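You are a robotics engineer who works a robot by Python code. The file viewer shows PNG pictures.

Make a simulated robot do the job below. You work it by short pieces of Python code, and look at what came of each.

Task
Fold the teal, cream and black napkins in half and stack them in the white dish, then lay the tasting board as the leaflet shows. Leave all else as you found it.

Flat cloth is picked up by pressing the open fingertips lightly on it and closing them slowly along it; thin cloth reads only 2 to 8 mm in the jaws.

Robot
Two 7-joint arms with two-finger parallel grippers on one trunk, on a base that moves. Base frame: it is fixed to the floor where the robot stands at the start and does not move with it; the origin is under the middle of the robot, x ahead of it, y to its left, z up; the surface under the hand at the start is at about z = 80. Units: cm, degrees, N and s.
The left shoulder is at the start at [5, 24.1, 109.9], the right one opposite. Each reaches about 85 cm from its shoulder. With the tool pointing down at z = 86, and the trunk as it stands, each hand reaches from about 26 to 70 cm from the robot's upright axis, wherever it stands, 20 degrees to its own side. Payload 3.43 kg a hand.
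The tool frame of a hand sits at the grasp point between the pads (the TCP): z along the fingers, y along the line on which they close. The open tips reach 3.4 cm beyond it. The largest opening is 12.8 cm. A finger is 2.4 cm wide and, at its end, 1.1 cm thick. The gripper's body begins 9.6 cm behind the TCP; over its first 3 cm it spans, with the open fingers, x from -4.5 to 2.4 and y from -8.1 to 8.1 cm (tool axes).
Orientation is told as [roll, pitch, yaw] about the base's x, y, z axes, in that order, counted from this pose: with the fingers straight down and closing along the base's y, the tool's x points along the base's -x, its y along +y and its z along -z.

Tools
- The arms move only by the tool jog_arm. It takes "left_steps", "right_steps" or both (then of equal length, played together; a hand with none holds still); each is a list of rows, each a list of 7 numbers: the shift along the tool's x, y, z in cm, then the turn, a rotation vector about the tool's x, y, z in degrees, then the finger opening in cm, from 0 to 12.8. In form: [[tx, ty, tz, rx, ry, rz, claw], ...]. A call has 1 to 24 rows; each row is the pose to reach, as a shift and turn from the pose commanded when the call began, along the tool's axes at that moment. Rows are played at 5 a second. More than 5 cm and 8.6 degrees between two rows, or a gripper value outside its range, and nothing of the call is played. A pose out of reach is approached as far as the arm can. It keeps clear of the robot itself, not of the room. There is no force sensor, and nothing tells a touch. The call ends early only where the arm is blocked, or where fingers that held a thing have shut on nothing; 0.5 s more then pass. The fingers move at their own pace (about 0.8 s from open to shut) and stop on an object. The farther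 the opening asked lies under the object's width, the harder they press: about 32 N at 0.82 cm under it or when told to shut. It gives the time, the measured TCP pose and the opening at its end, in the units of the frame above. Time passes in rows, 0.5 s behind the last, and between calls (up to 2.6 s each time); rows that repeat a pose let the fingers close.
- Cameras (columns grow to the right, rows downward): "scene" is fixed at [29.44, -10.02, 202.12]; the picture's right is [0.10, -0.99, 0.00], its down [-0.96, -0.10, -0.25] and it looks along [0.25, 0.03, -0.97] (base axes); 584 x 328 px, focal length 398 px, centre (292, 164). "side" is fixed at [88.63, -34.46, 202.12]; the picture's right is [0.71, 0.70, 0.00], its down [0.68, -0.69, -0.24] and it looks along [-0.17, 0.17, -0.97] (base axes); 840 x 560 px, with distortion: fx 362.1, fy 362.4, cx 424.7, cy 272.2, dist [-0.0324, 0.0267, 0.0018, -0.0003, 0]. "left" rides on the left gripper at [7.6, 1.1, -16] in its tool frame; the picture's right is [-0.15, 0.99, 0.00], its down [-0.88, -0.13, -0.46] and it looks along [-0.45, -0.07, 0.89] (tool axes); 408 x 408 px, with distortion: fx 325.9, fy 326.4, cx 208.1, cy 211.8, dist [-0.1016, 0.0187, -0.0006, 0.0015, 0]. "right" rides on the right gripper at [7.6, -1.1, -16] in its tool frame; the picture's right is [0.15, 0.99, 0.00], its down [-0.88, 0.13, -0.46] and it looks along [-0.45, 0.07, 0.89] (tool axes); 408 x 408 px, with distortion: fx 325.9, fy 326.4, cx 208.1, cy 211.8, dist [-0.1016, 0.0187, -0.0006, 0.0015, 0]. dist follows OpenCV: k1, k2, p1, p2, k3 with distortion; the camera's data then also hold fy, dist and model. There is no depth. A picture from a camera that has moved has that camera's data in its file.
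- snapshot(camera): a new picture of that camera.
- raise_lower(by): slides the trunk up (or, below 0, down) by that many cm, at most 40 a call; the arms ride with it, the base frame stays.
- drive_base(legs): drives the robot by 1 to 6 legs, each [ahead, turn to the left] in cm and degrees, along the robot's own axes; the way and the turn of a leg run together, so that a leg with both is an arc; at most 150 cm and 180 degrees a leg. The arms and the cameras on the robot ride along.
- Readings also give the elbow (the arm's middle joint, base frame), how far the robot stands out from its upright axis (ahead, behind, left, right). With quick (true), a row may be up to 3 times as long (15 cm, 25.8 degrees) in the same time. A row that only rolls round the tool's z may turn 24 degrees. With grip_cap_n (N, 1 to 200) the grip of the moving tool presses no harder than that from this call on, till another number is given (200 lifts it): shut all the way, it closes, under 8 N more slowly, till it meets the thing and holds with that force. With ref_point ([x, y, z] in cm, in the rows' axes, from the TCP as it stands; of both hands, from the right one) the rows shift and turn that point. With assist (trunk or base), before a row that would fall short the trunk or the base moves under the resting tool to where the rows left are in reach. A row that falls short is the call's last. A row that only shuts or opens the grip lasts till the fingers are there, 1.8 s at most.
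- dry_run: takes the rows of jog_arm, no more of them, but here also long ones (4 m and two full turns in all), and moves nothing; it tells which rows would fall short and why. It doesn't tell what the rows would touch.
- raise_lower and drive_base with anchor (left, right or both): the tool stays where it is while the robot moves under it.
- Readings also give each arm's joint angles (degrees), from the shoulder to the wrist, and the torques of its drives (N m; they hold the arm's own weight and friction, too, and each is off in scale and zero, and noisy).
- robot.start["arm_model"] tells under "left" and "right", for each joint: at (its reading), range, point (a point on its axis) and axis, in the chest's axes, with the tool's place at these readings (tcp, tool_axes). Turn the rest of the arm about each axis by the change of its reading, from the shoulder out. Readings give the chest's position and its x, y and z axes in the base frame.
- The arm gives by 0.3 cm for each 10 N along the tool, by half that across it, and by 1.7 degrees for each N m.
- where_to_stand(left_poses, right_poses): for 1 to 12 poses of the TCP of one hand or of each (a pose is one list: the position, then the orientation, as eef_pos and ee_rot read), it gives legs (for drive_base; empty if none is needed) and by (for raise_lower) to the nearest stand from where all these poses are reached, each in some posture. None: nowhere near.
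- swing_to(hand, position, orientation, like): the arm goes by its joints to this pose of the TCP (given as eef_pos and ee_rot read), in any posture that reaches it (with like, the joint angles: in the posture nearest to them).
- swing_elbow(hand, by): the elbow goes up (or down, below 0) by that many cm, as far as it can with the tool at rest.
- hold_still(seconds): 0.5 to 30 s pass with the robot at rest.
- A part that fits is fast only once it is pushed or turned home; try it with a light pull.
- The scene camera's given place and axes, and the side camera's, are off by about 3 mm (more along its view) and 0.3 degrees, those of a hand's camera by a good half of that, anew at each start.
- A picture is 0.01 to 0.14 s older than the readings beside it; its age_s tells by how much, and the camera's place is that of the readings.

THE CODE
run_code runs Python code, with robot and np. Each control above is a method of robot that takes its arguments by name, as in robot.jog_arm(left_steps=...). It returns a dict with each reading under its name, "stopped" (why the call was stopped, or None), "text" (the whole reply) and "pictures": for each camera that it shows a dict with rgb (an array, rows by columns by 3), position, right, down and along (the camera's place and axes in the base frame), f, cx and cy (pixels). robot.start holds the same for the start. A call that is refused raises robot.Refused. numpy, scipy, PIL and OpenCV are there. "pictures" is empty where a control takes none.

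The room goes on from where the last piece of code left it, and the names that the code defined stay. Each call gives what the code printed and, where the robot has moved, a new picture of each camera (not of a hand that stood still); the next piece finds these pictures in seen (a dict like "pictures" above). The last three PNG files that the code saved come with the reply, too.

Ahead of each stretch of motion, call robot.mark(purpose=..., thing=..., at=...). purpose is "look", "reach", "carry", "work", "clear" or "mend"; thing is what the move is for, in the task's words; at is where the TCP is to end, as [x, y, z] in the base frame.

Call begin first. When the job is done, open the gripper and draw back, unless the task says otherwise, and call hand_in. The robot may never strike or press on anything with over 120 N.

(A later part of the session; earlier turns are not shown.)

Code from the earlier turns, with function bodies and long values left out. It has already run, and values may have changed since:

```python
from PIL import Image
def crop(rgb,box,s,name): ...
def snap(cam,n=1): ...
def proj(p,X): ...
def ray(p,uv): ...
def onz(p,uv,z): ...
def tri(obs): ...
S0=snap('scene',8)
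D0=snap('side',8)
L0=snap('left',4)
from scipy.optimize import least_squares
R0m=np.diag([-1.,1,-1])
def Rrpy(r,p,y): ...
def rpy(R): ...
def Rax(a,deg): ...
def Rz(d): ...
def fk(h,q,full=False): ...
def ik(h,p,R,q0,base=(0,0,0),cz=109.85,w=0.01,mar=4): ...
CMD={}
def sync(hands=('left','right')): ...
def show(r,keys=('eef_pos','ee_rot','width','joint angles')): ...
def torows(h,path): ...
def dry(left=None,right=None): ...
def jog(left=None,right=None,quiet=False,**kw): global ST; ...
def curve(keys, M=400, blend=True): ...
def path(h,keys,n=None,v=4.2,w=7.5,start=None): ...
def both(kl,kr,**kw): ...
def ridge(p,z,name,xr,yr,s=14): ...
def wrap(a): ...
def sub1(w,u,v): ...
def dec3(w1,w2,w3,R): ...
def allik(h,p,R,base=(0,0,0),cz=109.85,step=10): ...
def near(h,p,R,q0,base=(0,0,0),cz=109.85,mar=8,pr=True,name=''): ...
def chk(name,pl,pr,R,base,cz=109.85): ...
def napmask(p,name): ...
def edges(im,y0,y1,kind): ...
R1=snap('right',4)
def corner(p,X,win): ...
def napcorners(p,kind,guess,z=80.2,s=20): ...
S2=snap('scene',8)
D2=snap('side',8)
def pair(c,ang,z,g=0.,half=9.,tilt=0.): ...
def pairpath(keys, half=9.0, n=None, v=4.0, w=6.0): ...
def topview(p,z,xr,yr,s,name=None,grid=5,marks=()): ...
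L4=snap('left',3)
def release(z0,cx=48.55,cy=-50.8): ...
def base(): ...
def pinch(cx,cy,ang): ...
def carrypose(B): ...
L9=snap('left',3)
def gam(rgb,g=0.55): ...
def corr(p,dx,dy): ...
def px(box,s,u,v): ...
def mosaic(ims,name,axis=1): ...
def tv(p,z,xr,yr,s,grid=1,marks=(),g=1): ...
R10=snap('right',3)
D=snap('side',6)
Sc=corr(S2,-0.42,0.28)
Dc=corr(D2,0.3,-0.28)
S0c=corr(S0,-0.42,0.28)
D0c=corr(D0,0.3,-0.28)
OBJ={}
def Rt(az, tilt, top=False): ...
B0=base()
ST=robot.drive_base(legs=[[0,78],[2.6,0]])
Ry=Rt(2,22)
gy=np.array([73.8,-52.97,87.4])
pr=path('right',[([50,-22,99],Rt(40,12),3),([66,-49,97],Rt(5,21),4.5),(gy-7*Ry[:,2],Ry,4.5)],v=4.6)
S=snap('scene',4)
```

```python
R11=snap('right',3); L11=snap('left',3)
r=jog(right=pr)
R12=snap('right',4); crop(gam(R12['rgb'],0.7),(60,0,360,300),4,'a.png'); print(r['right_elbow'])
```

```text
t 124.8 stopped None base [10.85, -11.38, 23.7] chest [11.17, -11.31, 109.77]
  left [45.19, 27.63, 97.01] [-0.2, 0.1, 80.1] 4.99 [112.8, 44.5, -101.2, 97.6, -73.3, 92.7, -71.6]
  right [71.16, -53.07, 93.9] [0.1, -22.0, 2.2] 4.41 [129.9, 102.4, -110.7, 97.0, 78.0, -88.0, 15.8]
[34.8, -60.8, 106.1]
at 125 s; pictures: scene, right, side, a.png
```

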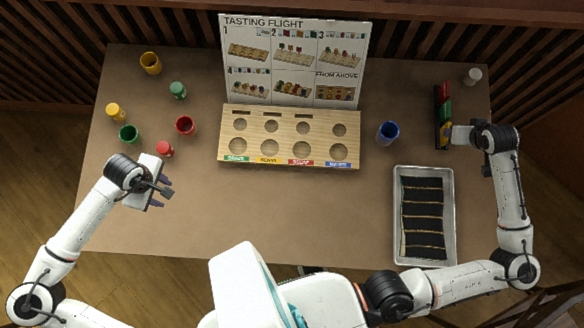

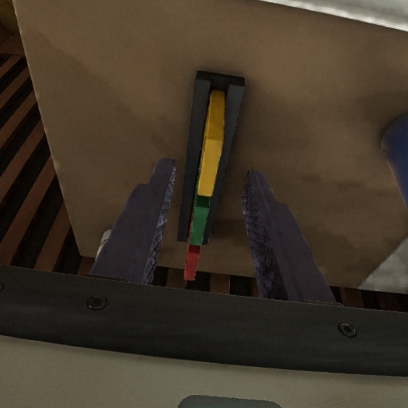

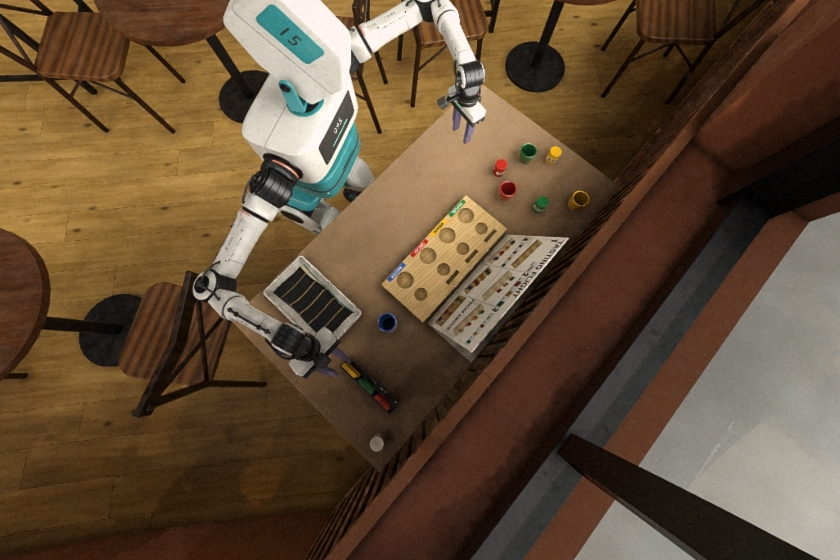

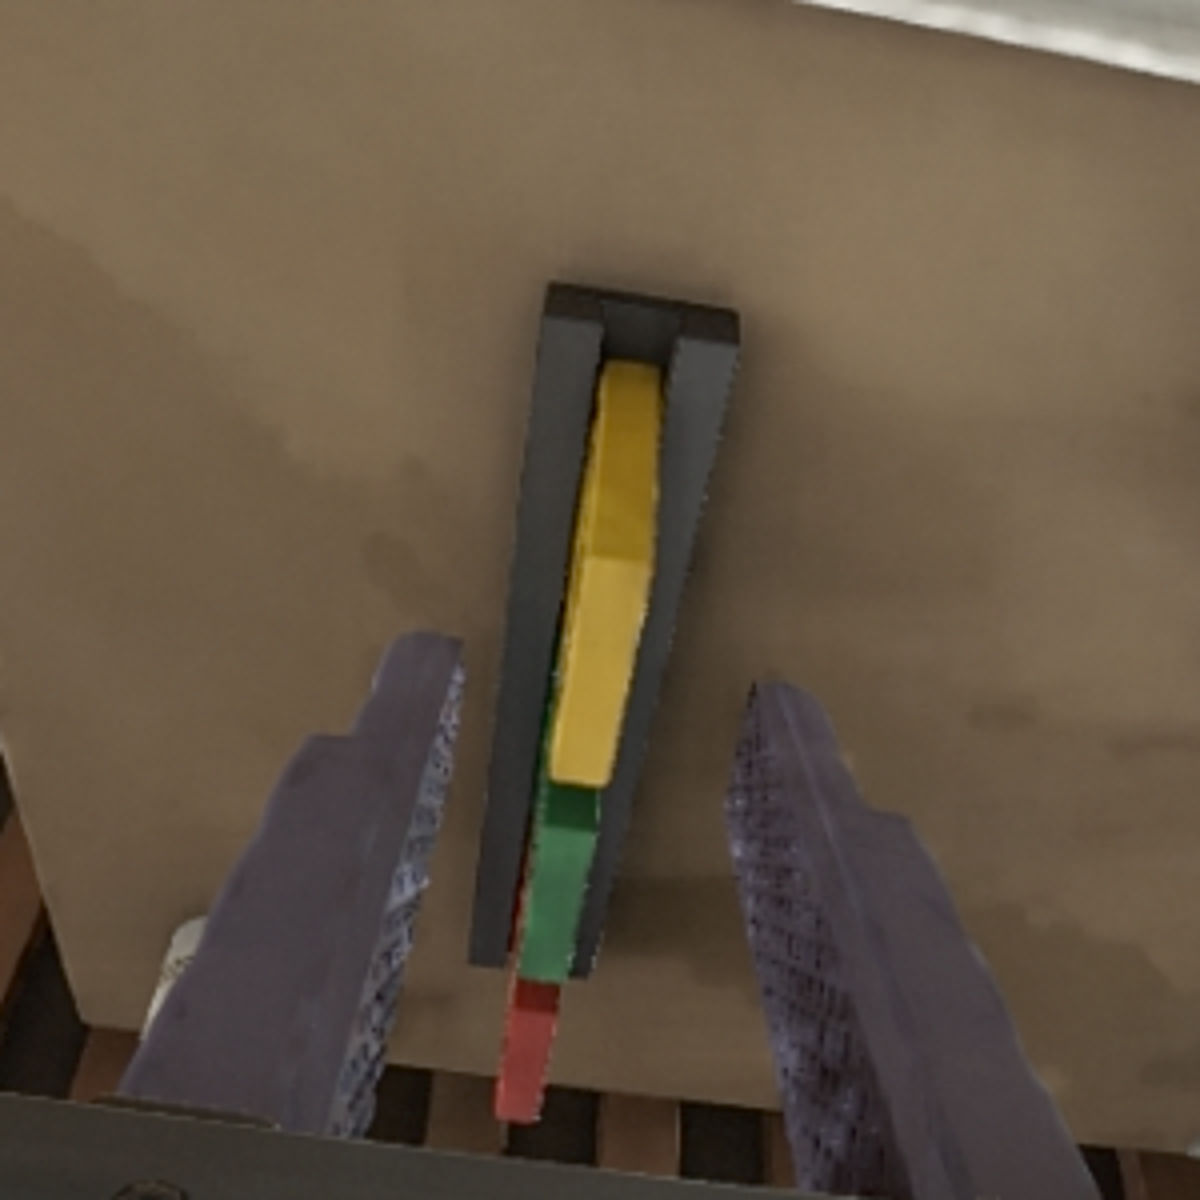

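```python
P12=lambda u,v: px((60,0),4,u,v)
for n,uv,a,b in (('yellow near top',(618,560),(298,848),(178,278)),('yellow far top',(579,784),(297,664),(285,375)),('green near',(568,828),(293,625),(312,400)),('green far',(546,980),(291,456),(415,508)),('red near',(533,1012),(285,412),(443,535)),('red far',(518,1121),(281,247),(547,638))):
    X,e=tri([(R12,P12(*uv)),(D0c,px((320,330),8,*b)),(S0c,px((420,55),10,*a))]); print(n,X.round(2),e,onz(R12,P12(*uv),88.1).round(2))
print('thick',onz(R12,P12(583,557),88.1),onz(R12,P12(653,563),88.1))
print('bottom near',onz(R12,P12(608,361),80.5),onz(R12,P12(660,366),80.5),onz(R12,P12(634,363),80.8))
print('rack',onz(R12,P12(550,283),80),onz(R12,P12(738,310),80),onz(R12,P12(544,318),82),onz(R12,P12(740,346),82),onz(R12,P12(602,323),82),onz(R12,P12(678,337),82), onz(R12,P12(470,962),82),onz(R12,P12(592,977),82))
# finger tips in the tool frame
def intool(h,X,r=None):
    r=r or ST; return Rrpy(*r[h+'_ee_rot']).T@(np.array(X)-r[h+'_eef_pos'])
def ontool(h,p,uv,axis,val,r=None):
    r=r or ST; R=Rrpy(*r[h+'_ee_rot']); o=R.T@(p['position']-r[h+'_eef_pos']); d=R.T@ray(p,uv); return o+d*(val-o[axis])/d[axis]
print(ontool('right',R12,P12(463,641),2,3.3),ontool('right',R12,P12(756,684),2,3.3),ST['right_width'])
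```

```text
yellow near top [ 71.41 -53.14  87.7 ] [array([-1.2, -0. ]), array([ 0.2, -0.3]), array([0.1, 0. ])] [ 71.11 -53.09  88.1 ]
yellow far top [ 77.06 -52.86  87.81] [array([-1.1,  2. ]), array([0. , 0.3]), array([-0.5,  0.7])] [ 76.51 -52.84  88.1 ]
green near [ 78.44 -52.8   87.7 ] [array([-0.3,  1.3]), array([-0. ,  0.3]), array([-0.4,  0.5])] [ 77.83 -52.85  88.1 ]
green far [ 84.03 -52.64  87.71] [array([-2.3,  1.4]), array([ 0.2, -0. ]), array([-0.6,  0.5])] [ 83.19 -52.51  88.1 ]
red near [ 85.54 -52.61  87.61] [array([-0.8,  1.1]), array([0.3, 0.2]), array([-0.2,  0.6])] [ 84.6  -52.62  88.1 ]
red far [ 91.   -52.36  87.75] [array([-1.4,  1.5]), array([0.5, 0.1]), array([-0.4,  0.8])] [ 90.   -52.29  88.1 ]
thick [ 71.17172727 -53.67227948  88.1       ] [ 71.04404336 -52.51655374  88.1       ]
bottom near [ 71.68843346 -53.51694517  80.5       ] [ 71.57895059 -52.43048493  80.5       ] [ 71.46401602 -52.99777795  80.8       ]
rack [ 70.48366652 -54.97119082  80.        ] [ 70.27926799 -51.07628093  80.        ] [ 70.25056118 -54.9653401   82.        ] [ 70.05179252 -51.14355737  82.        ] [ 70.13062861 -53.85166473  82.        ] [ 70.11733374 -52.35904584  82.        ] [ 91.43527732 -54.17321174  82.        ] [ 91.27139699 -50.3332837   82.        ]
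[ 1.15020524 -2.30949222  3.3       ] [1.12308451 2.28527522 3.3       ] 4.41
at 125 s; pictures: none, as the robot has not moved
```

```python
def grip(h,g,cap,n=1):
    return jog(**{h:[(CMD[h][0],CMD[h][1],g)]*n},grip_cap_n=cap)
Ry=Rt(2.3,22); gy=np.array([73.75,-52.97,87.2])
pr=path('right',[(gy,Ry,3.2)],v=2.2)
r=jog(right=pr+[(gy,Ry,0)],grip_cap_n=20)
GR=dict(ST); R13=snap('right',3); crop(gam(R13['rgb'],0.7),(60,0,360,300),4,'a.png')
```

```text
t 127.5 stopped None base [10.85, -11.38, 23.7] chest [11.17, -11.31, 109.91]
  left [45.19, 27.63, 97.01] [-0.2, 0.1, 80.1] 4.99 [112.7, 44.5, -101.2, 97.7, -73.4, 92.5, -71.6]
  right [73.74, -52.96, 87.27] [0.0, -22.0, 2.1] 1.13 [127.7, 99.9, -122.6, 92.3, 78.2, -73.7, 16.2]
at 128 s; pictures: scene, right, side, a.png
```

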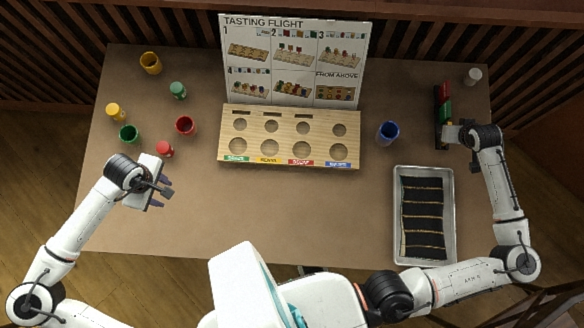

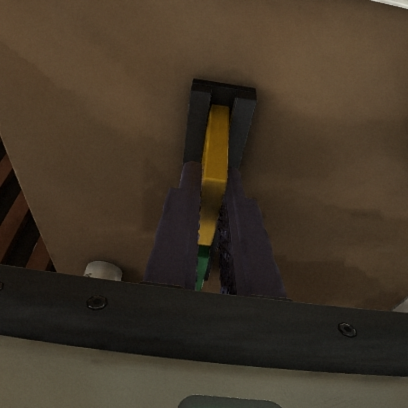

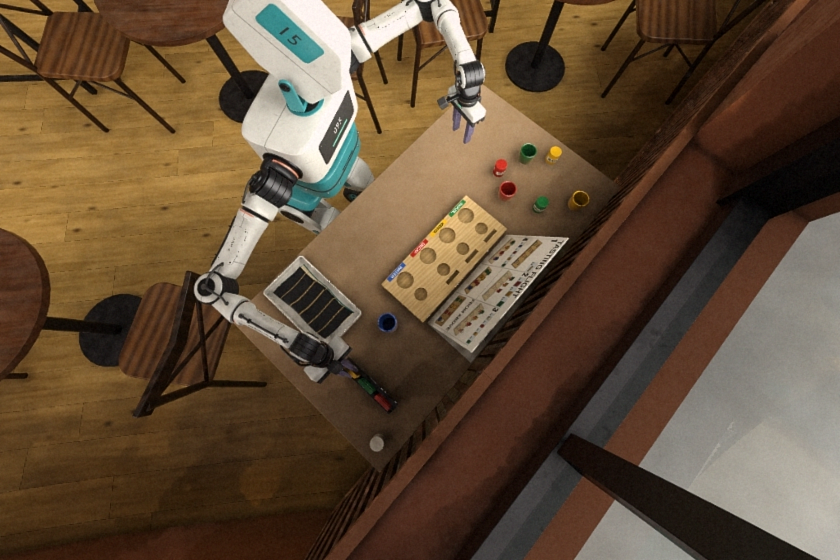

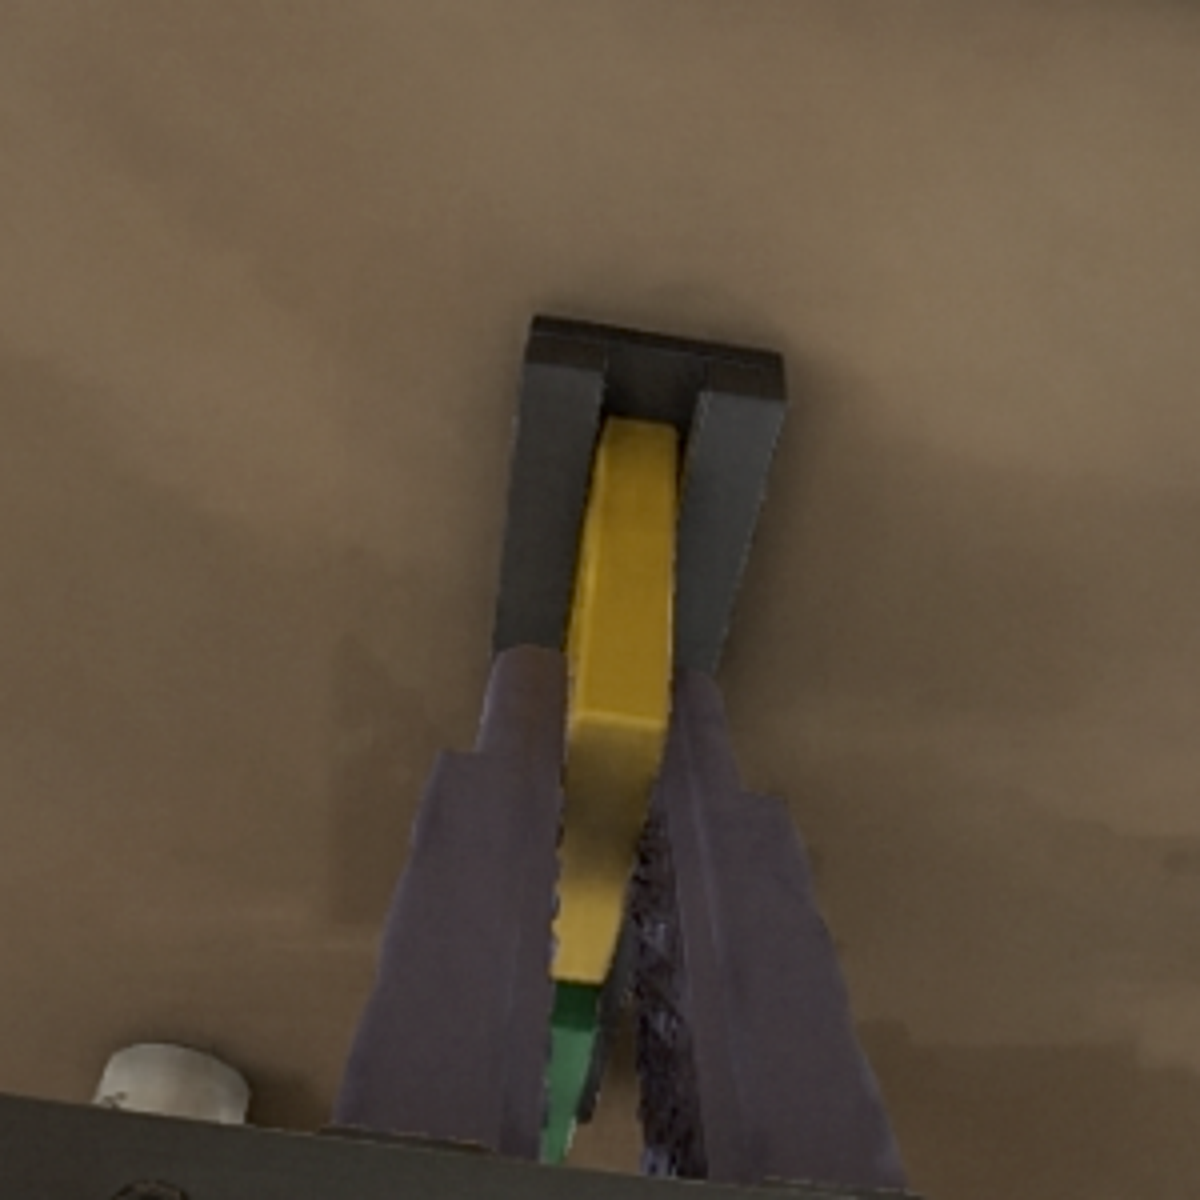

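```python
for n,a,b in (('near top',(618,560),(622,718)),('far top',(579,784),(578,981)),('near bottom',(634,363),(644,421)),('green near',(568,828),(575,1027))):
    print(n,tri([(R12,P12(*a)),(R13,P12(*b))]),onz(R13,P12(*b),87.7 if 'bottom' not in n else 80.7).round(2))
robot.mark(purpose='carry',thing='yellow card',at=[75.85,1.04,87.5])
Rs=Rt(92.2,22)
pr=path('right',[([73.6,-52.97,91],Ry,0),([72.5,-50,95.5],Rt(6,22),0),([70,-25,96.5],Rt(50,22),0),([75,-3,95.5],Rt(88,22),0),([75.85,1.04,93.5],Rs,0)],v=4.3)
print(len(pr)); r=dry(right=pr)
if 'every row' in r['text']: r=jog(right=pr)
R14=snap('right',4); crop(gam(R14['rgb'],0.8),(60,0,360,300),4,'a.png')
Image.fromarray(tv(R14,83,(60,81),(-14,16),40)).save('b.png')
```

```text
near top (array([ 71.40185688, -53.07987682,  87.70451669]), [array([-0.4,  0. ]), array([0.5, 0. ])]) [ 71.41 -53.1   87.7 ]
far top (array([ 76.93537671, -52.76156522,  87.67852645]), [array([0.4, 0. ]), array([-0.5, -0. ])]) [ 76.9  -52.73  87.7 ]
near bottom (array([ 71.54776247, -52.99924608,  80.65098625]), [array([-0.2,  0. ]), array([ 0.2, -0. ])]) [ 71.52 -53.02  80.7 ]
green near (array([ 78.35223419, -52.67226644,  87.5940232 ]), [array([ 1.5, -0. ]), array([-1.9,  0. ])]) [ 78.15 -52.57  87.7 ]
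16
DRY: every row is in reach
t 131.3 stopped None base [10.85, -11.38, 23.7] chest [11.17, -11.32, 109.9]
  left [45.19, 27.63, 97.01] [-0.2, 0.1, 80.1] 4.99 [112.7, 44.5, -101.2, 97.7, -73.4, 92.5, -71.6]
  right [75.85, 1.09, 93.52] [-0.3, -22.0, 92.4] 1.13 [103.2, 24.2, -107.3, 54.0, 121.5, -71.3, -43.7]
at 131 s; pictures: scene, right, side, a.png, _t.png, b.png
```

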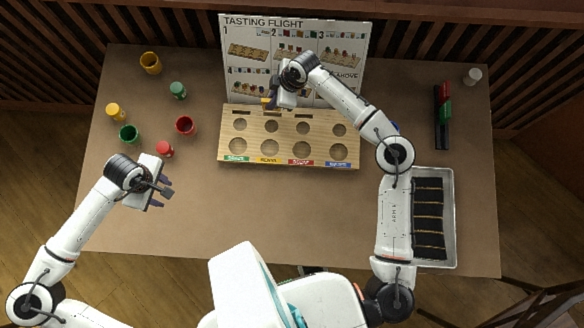

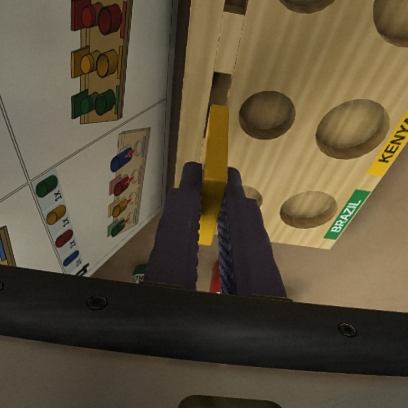

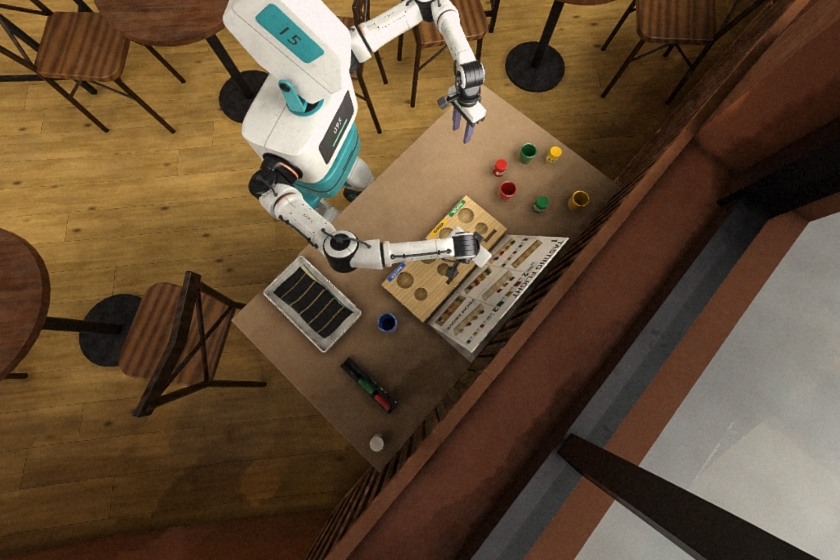

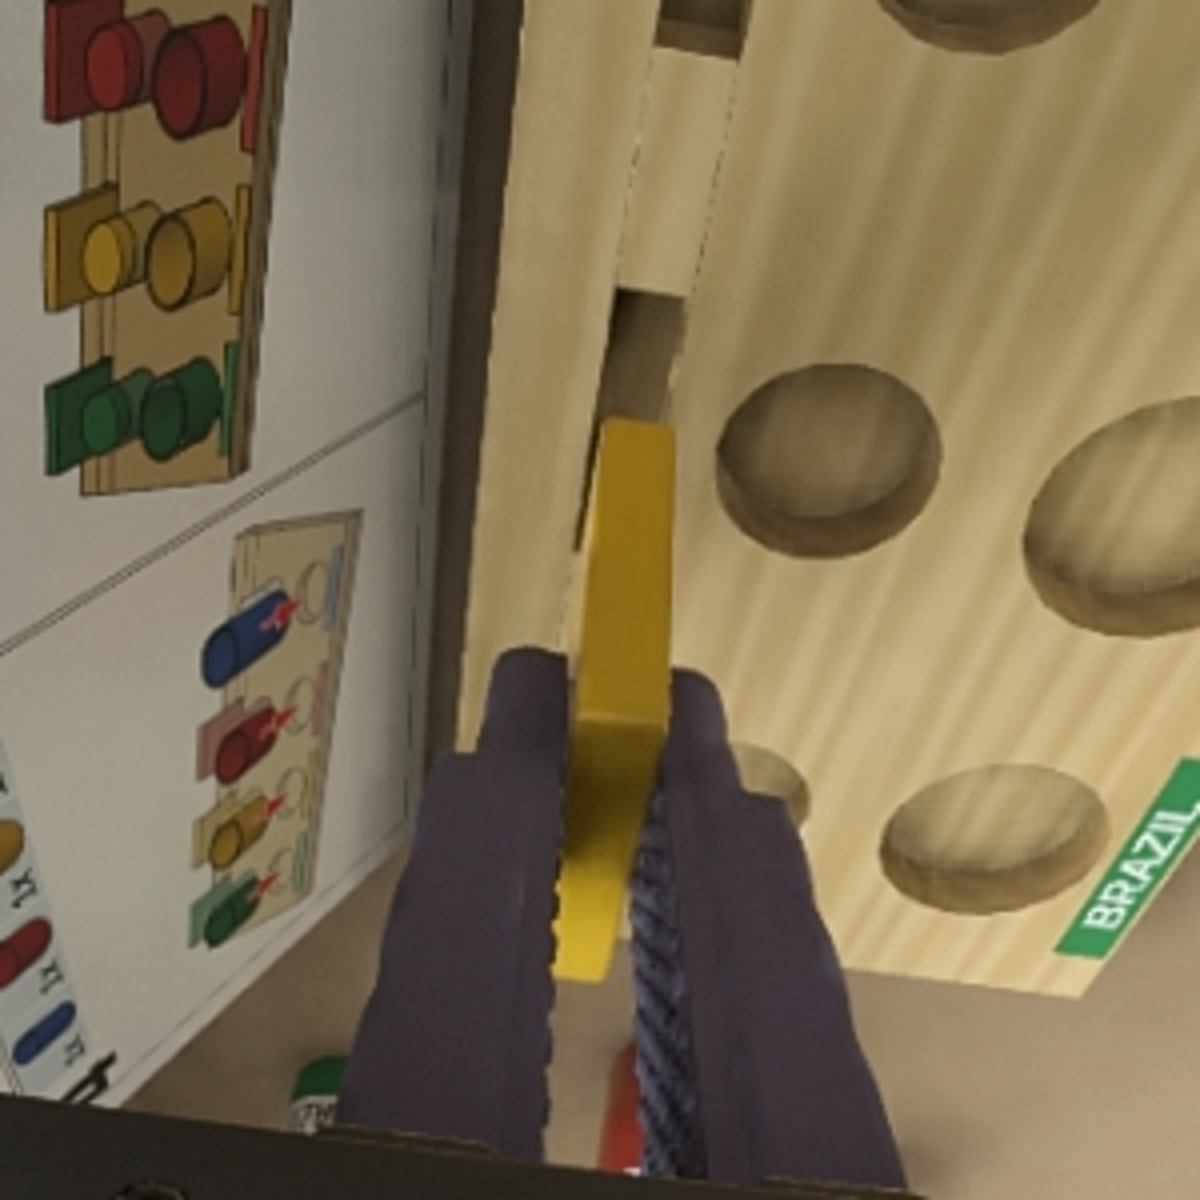

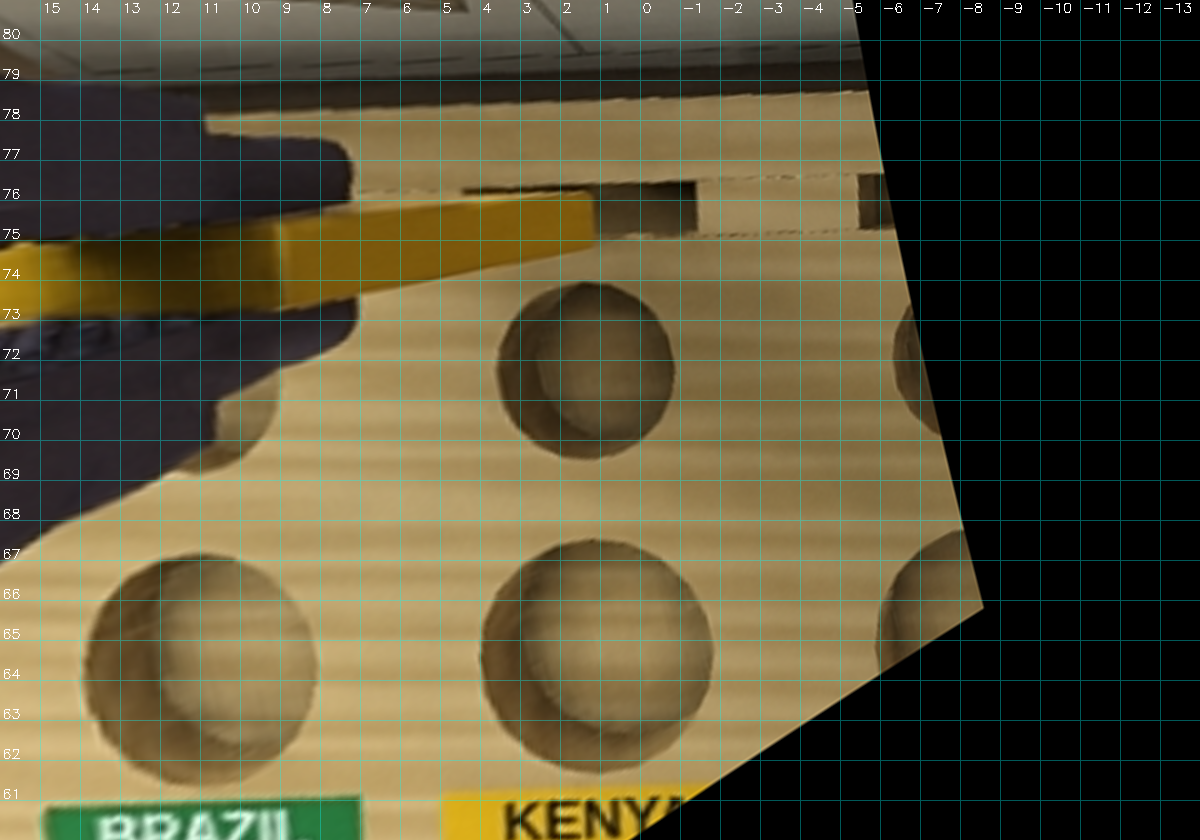

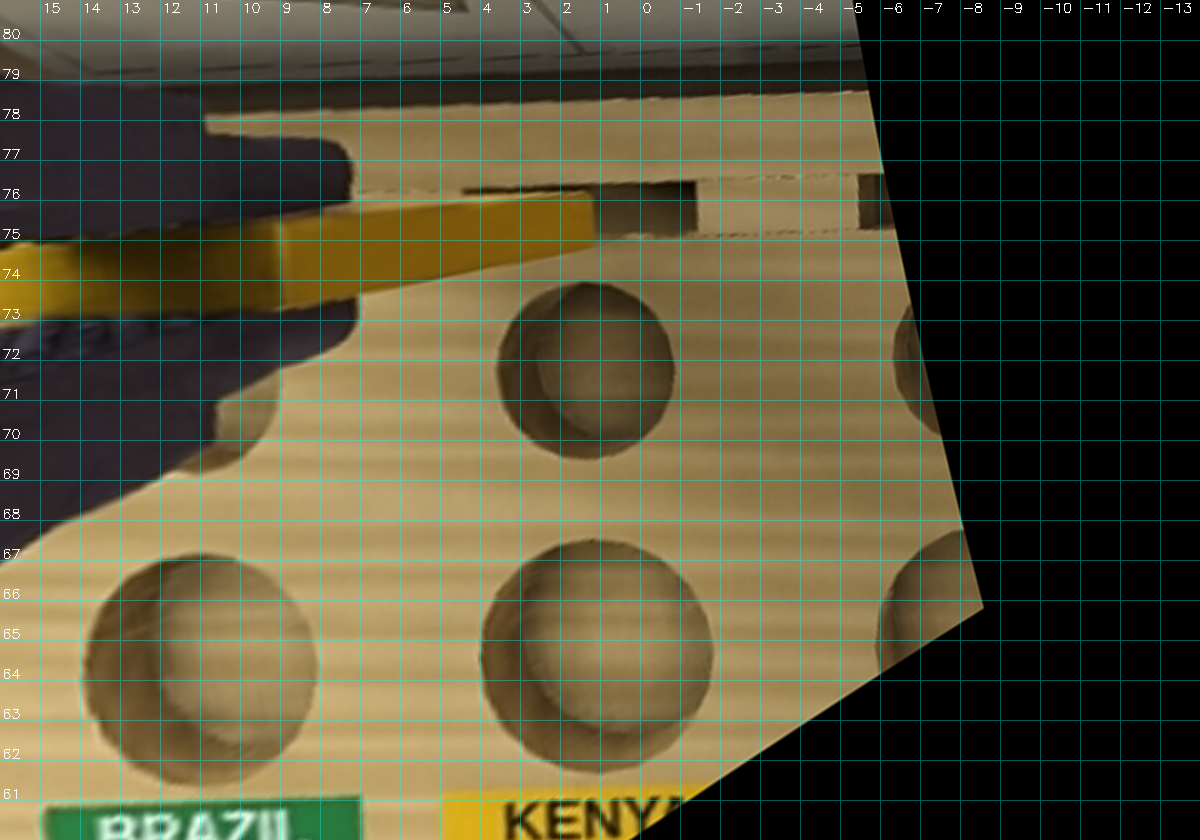

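```python
from scipy.ndimage import map_coordinates, gaussian_filter1d
def samp(p,X):
    uv=proj(p,X); g=p['rgb'].astype(float)
    out=np.stack([map_coordinates(g[...,c],[uv[...,1],uv[...,0]],order=1,cval=np.nan) for c in range(3)],-1)
    return out
def edgepts(p,c,r,z,win=0.3,angs=None,sign=0,minq=6):
    angs=np.radians(np.arange(0,360,6) if angs is None else angs); t=np.arange(-win-0.1,win+0.1,0.02); out=[]
    for a in angs:
        d=np.array([np.cos(a),np.sin(a),0]); X=np.array([c[0],c[1],z])+np.outer(r+t,d); v=samp(p,X)
        if np.isnan(v).any(): continue
        g=gaussian_filter1d(v,2.5,axis=0,order=1); m=np.linalg.norm(g,axis=1) if sign==0 else sign*g.sum(1)/1.7
        m[:5]=0; m[-5:]=0; k=np.argmax(m)
        if m[k]*8>minq and 5<k<len(t)-6: out.append(X[k])
    return np.array(out)
def fitcirc(p,c,r,z,fixr=False,**kw):
    c=np.array(c[:2],float)
    for it in range(3):
        E=edgepts(p,c,r,z,**kw)
        if len(E)<10: return None
        s=least_squares(lambda x:np.linalg.norm(E[:,:2]-x[:2],axis=1)-(r if fixr else x[2]),[*c,r],loss='cauchy',f_scale=0.03); c=s.x[:2]; r=r if fixr else s.x[2]
    return np.round([*c,r,(np.abs(s.fun)<0.06).sum()],2)
for z in (83,82.8,82.6):
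    print(z)
    for n,p,cs in (('R14',R14,[(64.25,11,2.93),(64.6,1.1,2.93),(71.73,1.35,2.22)]),('R11',R11,[(64.25,11.1,2.93),(64.6,1.1,2.93)]),('L0',L0,[(64.1,11.3,2.93)]),('R1',R1,[(65.4,-20.3,2.93)]),('L4',L4,[(65.4,-20.3,2.93),(72.6,-20,2.22)]),('L9',L9,[(65.4,-20.3,2.93)])):
        print('  ',n,[fitcirc(p,c,c[2],z,sign=1) for c in cs])
for n,p in (('S',S0c),('D',D0c)):
    print(n,[fitcirc(p,c,c[2],82.8,sign=1,win=0.45,minq=2)[:3].tolist() for c in [(64.25,11.1,2.9),(64.6,1.1,2.9),(65,-8.9,2.9),(65.4,-20.3,2.9),(71.4,11.4,2.2),(71.8,1.4,2.2),(72.2,-8.6,2.2),(72.6,-20.1,2.2)]])
```

```text
83
   R14 [array([64.25, 11.  ,  2.9 , 58.  ]), array([64.61,  1.11,  2.91, 59.  ]), array([71.74,  1.36,  2.22, 60.  ])]
   R11 [array([63.95, 11.02,  2.9 , 60.  ]), array([64.33,  1.14,  2.91, 55.  ])]
   L0 [array([64.01, 11.42,  2.9 , 46.  ])]
   R1 [array([ 65.22, -20.59,   2.9 ,  40.  ])]
   L4 [array([ 65.36, -20.38,   2.9 ,  60.  ]), array([ 72.46, -20.1 ,   2.22,  39.  ])]
   L9 [array([ 65.34, -20.44,   2.9 ,  53.  ])]
82.8
   R14 [array([64.14, 11.2 ,  2.93, 57.  ]), array([64.49,  1.22,  2.94, 59.  ]), array([71.69,  1.48,  2.23, 60.  ])]
   R11 [array([64.05, 11.08,  2.92, 60.  ]), array([64.43,  1.13,  2.93, 55.  ])]
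   L0 [array([64.15, 11.33,  2.92, 45.  ])]
   R1 [array([ 65.33, -20.5 ,   2.92,  40.  ])]
   L4 [array([ 65.47, -20.3 ,   2.92,  60.  ]), array([ 72.63, -20.01,   2.24,  38.  ])]
   L9 [array([ 65.47, -20.33,   2.92,  53.  ])]
82.6
   R14 [array([64.02, 11.41,  2.96, 57.  ]), array([64.38,  1.34,  2.96, 59.  ]), array([71.64,  1.6 ,  2.25, 60.  ])]
   R11 [array([64.14, 11.14,  2.94, 60.  ]), array([64.52,  1.12,  2.95, 55.  ])]
   L0 [array([64.28, 11.23,  2.94, 45.  ])]
   R1 [array([ 65.44, -20.42,   2.93,  40.  ])]
   L4 [array([ 65.59, -20.21,   2.94,  60.  ]), array([ 72.78, -19.92,   2.24,  38.  ])]
   L9 [array([ 65.6 , -20.23,   2.94,  53.  ])]
S [[64.3, 11.15, 2.92], [64.71, 1.12, 2.93], [65.11, -8.89, 2.92], [65.61, -20.42, 2.92], [71.5, 11.45, 2.23], [71.93, 1.44, 2.2], [72.35, -8.58, 2.22], [72.78, -20.12, 2.21]]
D [[64.21, 11.1, 2.88], [64.59, 1.1, 2.9], [64.98, -8.92, 2.89], [65.45, -20.4, 2.87], [71.37, 11.36, 2.21], [71.79, 1.35, 2.22], [72.15, -8.63, 2.25], [72.6, -20.12, 2.19]]
at 131 s; pictures: none, as the robot has not moved
```

```python
ZB=82.78
a=onz(R14,P12(616,286),ZB); b=onz(R14,P12(686,296),ZB); c=onz(R14,P12(573,551),ZB); d=onz(R14,P12(654,45),ZB); e=onz(R14,P12(740,59),ZB)
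print(a.round(2),b.round(2),c.round(2),d.round(2),e.round(2))
print('len',np.linalg.norm(c-a),'wid',np.linalg.norm(a-b),'angle',np.degrees(np.arctan2(*(c-d)[[1,0]])),np.degrees(np.arctan2(*(b-e)[[1,0]])))
def pose(h,r=None):
    r=r or ST; return np.array(r[h+'_eef_pos']),Rrpy(*r[h+'_ee_rot'])
p,R=pose('right')
nb=intool('right',[71.52,-53.02,80.68],GR); nt=intool('right',[71.41,-53.09,87.7],GR); ft=intool('right',[76.92,-52.75,87.7],GR)
print('tool',nb.round(2),nt.round(2),ft.round(2))
print('now',(p+R@nb).round(2),(p+R@nt).round(2),(p+R@ft).round(2))
print('edge y in tool',ontool('right',R14,P12(606,418),2,nb[2]).round(2),ontool('right',R14,P12(678,425),2,nb[2]).round(2))
print('slot floor',[ (z,onz(R14,P12(700,22),z).round(2)) for z in (80.8,81,81.2)])
```

```text
[76.47 -1.29 82.78] [75.2  -1.37 82.78] [76.28  4.6  82.78] [76.64 -5.38 82.78] [75.25 -5.44 82.78]
len 5.89369852340473 wid 1.2713472882503478 angle 92.06255078644335 90.68234107678384
tool [4.53 0.02 5.28] [ 2.   -0.04 -1.27] [-3.11  0.09  0.79]
now [75.95 -1.13 86.93] [75.99 -1.24 93.95] [75.63  4.27 93.95]
edge y in tool [ 4.49 -0.43  5.28] [4.55 0.72 5.28]
slot floor [(80.8, array([75.88, -5.32, 80.8 ])), (81, array([75.89, -5.37, 81.  ])), (81.2, array([75.9 , -5.43, 81.2 ]))]
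at 131 s; pictures: none, as the robot has not moved
```

```python
def snap(cam,n=1):
    acc=None
    for i in range(n):
        r=robot.snapshot(camera=cam); p=r['pictures'][cam]
        acc=p['rgb'].astype(float) if acc is None else acc+p['rgb']
    p=dict(p); p['rgb']=np.clip(acc/n+0.5,0,255).astype(np.uint8); p['r']={k:v for k,v in r.items() if k!='pictures'}; return p
T=snap('right',1); print(T['r'].keys())
def camtool(h,p,r):
    pp,R=pose(h,r); return (R.T@(p['position']-pp)).round(3),(R.T@p['right']).round(4),(R.T@p['along']).round(4)
print(camtool('right',R14,ST)); print(camtool('right',R13,GR)); print(camtool('right',robot.start['pictures']['right'],robot.start)); print(camtool('right',ST['pictures']['right'],ST) if 'right' in ST['pictures'] else ST['pictures'].keys())
if 'right_eef_pos' in T['r']: print(T['r']['right_eef_pos'],T['r']['right_ee_rot'],camtool('right',T,T['r']))
print(R14['position'],T['position'],R14['along'],T['along'])
```

```text
dict_keys(['stopped', 'text', 'taken'])
(array([  7.664,  -1.106, -15.979]), array([ 0.145 ,  0.9893, -0.0015]), array([-0.4507,  0.0674,  0.8901]))
(array([  7.603,  -1.234, -15.949]), array([ 1.470e-01,  9.892e-01, -5.000e-04]), array([-0.4492,  0.0673,  0.891 ]))
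(array([  7.598,  -1.223, -15.95 ]), array([1.467e-01, 9.891e-01, 1.000e-04]), array([-0.4493,  0.0666,  0.891 ]))
dict_keys([])
[ 77.42 -11.95 105.47] [ 77.42 -11.95 105.47] [-0.0942  0.7482 -0.6568] [-0.0942  0.7482 -0.6568]
at 131 s; pictures: none, as the robot has not moved
```

```python
def camR(p): 
    M=np.stack([p['right'],p['down'],p['along']],1); u,s,vt=np.linalg.svd(M); return u@vt
def carry(X,pa,pb): return pb['position']+camR(pb)@camR(pa).T@(np.array(X,float)-pa['position'])
def onplane(p,uv,X0,n):
    d=ray(p,uv); return p['position']+d*((np.array(X0)-p['position'])@n)/(d@n)
pts={'nb':[71.52,-53.02,80.68],'nt':[71.41,-53.09,87.7],'ft':[76.92,-52.75,87.7]}
W={k:carry(v,R13,R14) for k,v in pts.items()}
for k in W: print(k,W[k].round(2),proj(R14,W[k]).round(1))
print('edges at foot',onz(R14,P12(604,418),W['nb'][2]).round(2),onz(R14,P12(678,425),W['nb'][2]).round(2))
print('edges at top',onz(R14,P12(579,714),W['nt'][2]).round(2),onz(R14,P12(668,722),W['nt'][2]).round(2))
print('edges at far top',onz(R14,P12(552,979),W['nt'][2]).round(2),onz(R14,P12(605,982),W['nt'][2]).round(2))
crop(gam(R14['rgb'],0.8),(195,60,245,130),16,'a.png')
```

```text
nb [75.8  -1.17 86.95] [220.5 104.5]
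nt [75.85 -1.29 93.97] [215.3 179. ]
ft [75.5   4.22 93.98] [203.6 244.9]
edges at foot [76.43 -1.08 86.95] [75.26 -1.2  86.95]
edges at top [76.38 -1.24 93.97] [75.31 -1.35 93.97]
edges at far top [75.88  4.25 93.97] [75.08  4.13 93.97]
at 131 s; pictures: a.png
```

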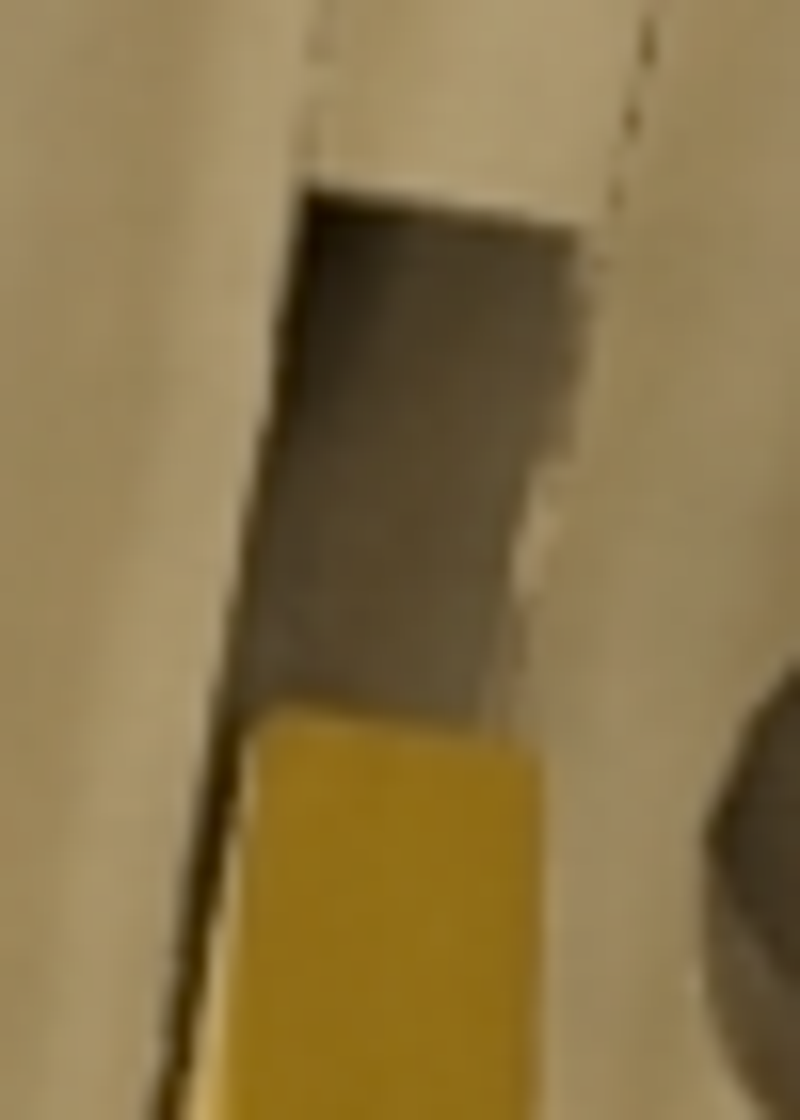

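```python
def insert(h,xy,z_entry,z_end,R=None,v=2.0):
    R=CMD[h][1] if R is None else R; g=CMD[h][2]
    z0=CMD[h][0][2]
    pa=path(h,[([xy[0],xy[1],max(z_entry+0.7,(z0+z_entry+0.7)/2)],R,g),([xy[0],xy[1],z_entry+0.7],R,g)],v=v)
    pa+=[([xy[0],xy[1],z],R,g) for z in (z_entry+0.3,z_entry-0.1,z_entry-0.55)]
    r=jog(**{h:pa},quiet=True); dz=r[h+'_eef_pos'][2]-(z_entry-0.55); print('entry',r[h+'_eef_pos'],'dz %.2f'%dz,r[h+'_width'])
    if dz>0.17 or r['stopped']: print('BLOCKED'); return False
    zs=np.linspace(z_entry-0.55,z_end,4)[1:]; zs[-2]=z_end+0.25
    r=jog(**{h:[([xy[0],xy[1],z],R,g) for z in zs]},quiet=True); print('end',r[h+'_eef_pos'],'dz %.2f'%(r[h+'_eef_pos'][2]-z_end),r[h+'_width'])
    return True
ok=insert('right',(75.80,1.05),89.33,87.4)
R15=snap('right',3); crop(gam(R15['rgb'],0.8),(60,0,360,300),4,'a.png'); print('foot',carry(pts['nb'],R13,R15).round(2))
```

```text
entry [75.79, 1.02, 88.85] dz 0.07 1.13
end [75.81, 1.03, 87.87] dz 0.47 1.13
foot [75.77 -1.25 81.29]
at 134 s; pictures: scene, right, side, a.png
```

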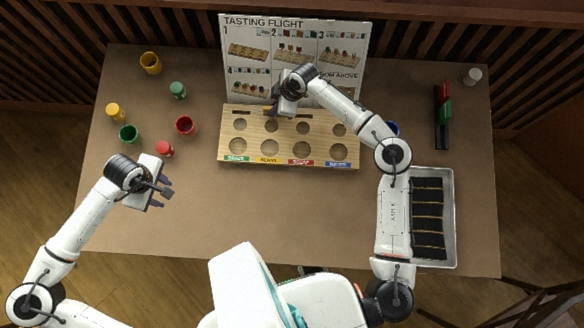

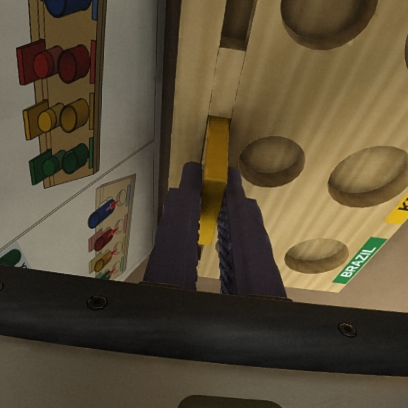

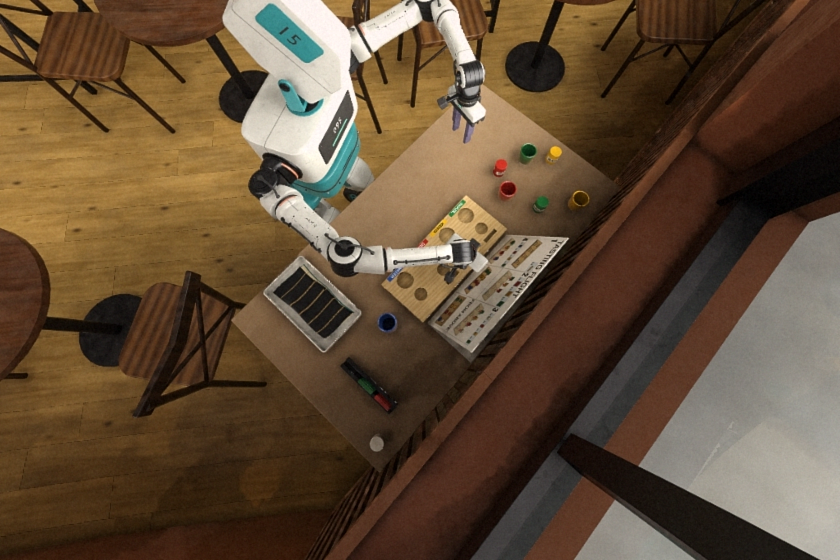

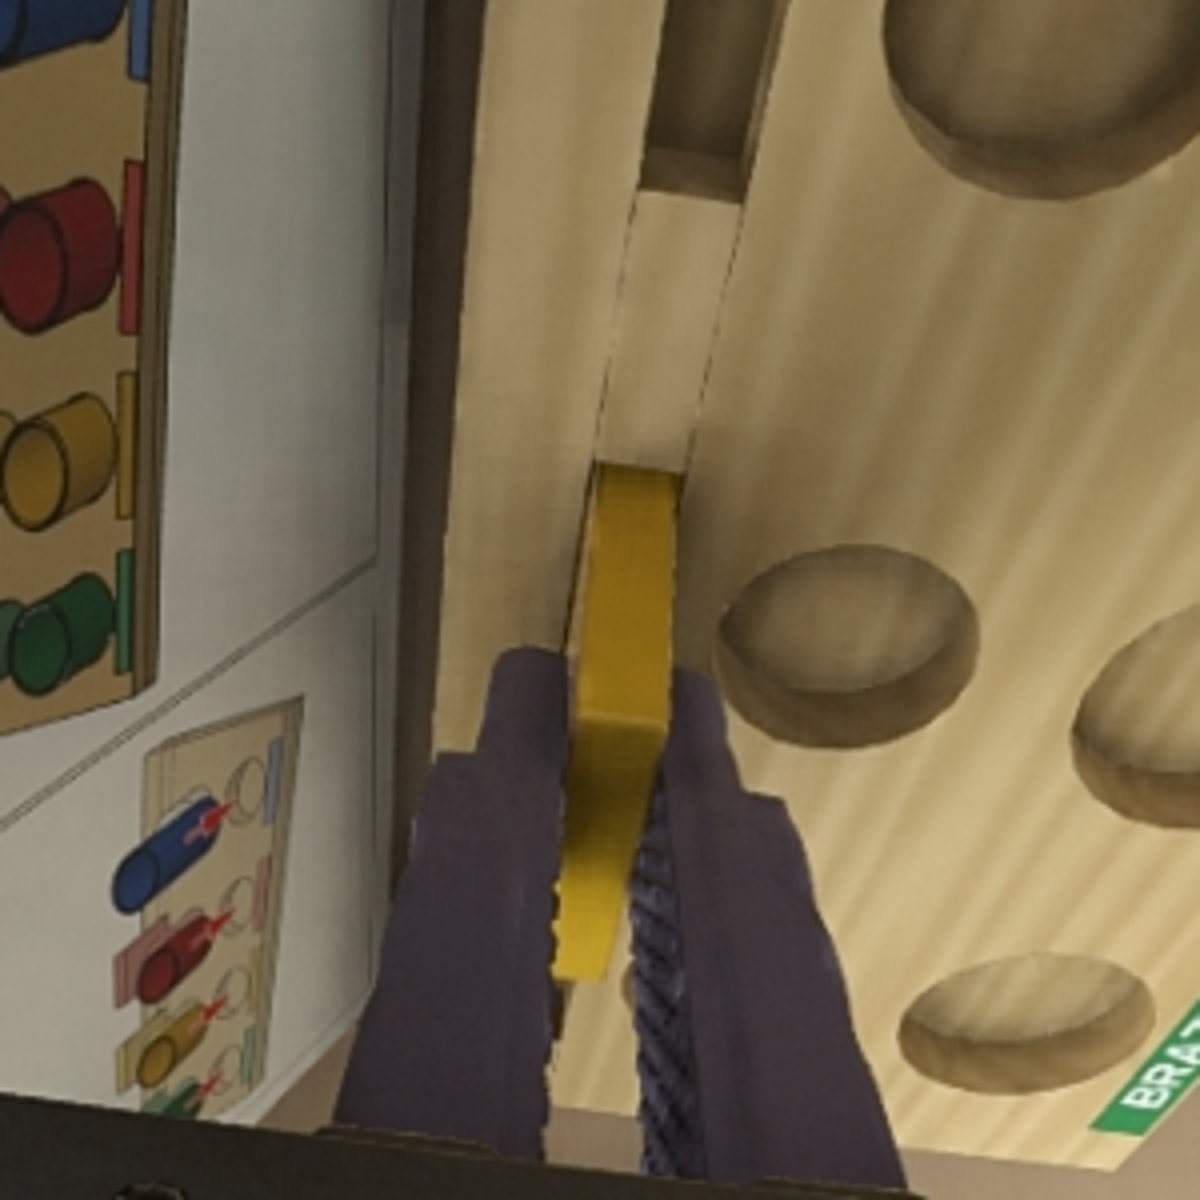

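```python
t=onz(R15,P12(690,197),ZB); print('red slot end',t.round(2),'floor',onplane(R15,P12(695,152),t,np.array([0.04,-1,0])).round(2))
def letgo(h,g,relief=0.0):
    p,R,_=CMD[h]; p=p+[0,0,relief]; return [(p,R,CMD[h][2]),(p,R,g)] if relief else [(p,R,g)]
robot.mark(purpose='clear',thing='yellow card',at=[75.8,-2,94])
p,R,_=CMD['right']; p=p+[0,0,0.4]
r=jog(right=[(p,R,0),(p,R,3.0),(p,R,3.0)]+path('right',[(p-7*R[:,2],R,3.6)],start=(p,R,3.0),v=3),quiet=True)
robot.mark(purpose='reach',thing='green card',at=[80.35,-52.65,87.1])
Rg=Rt(2.3,42); gg=np.array([80.35,-52.66,87.1])
pr=path('right',[([72,-25,97],Rt(52,32),3.6),([73,-48,96],Rt(7,41),3.6),(gg-7*Rg[:,2]+[0,0,0.8],Rg,3.6)],v=4.6,w=8)
print(len(pr)); r=dry(right=pr)
if 'every row' in r['text']: r=jog(right=pr)
R16=snap('right',4); crop(gam(R16['rgb'],0.7),(60,0,360,300),4,'a.png'); print(r['right_elbow'])
```

```text
red slot end [75.96 -5.4  82.78] floor [75.9 -5.4 81.2]
14
DRY: every row is in reach
t 139.1 stopped None base [10.85, -11.38, 23.7] chest [11.17, -11.3, 109.85]
  left [45.18, 27.65, 97.0] [-0.2, 0.1, 80.2] 4.99 [112.7, 44.5, -101.2, 97.6, -73.4, 92.6, -71.6]
  right [75.72, -52.85, 93.2] [0.0, -42.2, 2.1] 3.55 [126.8, 109.4, -114.1, 103.5, 68.4, -63.1, 18.8]
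[31.6, -61.3, 104.1]
at 139 s; pictures: scene, right, side, a.png
```

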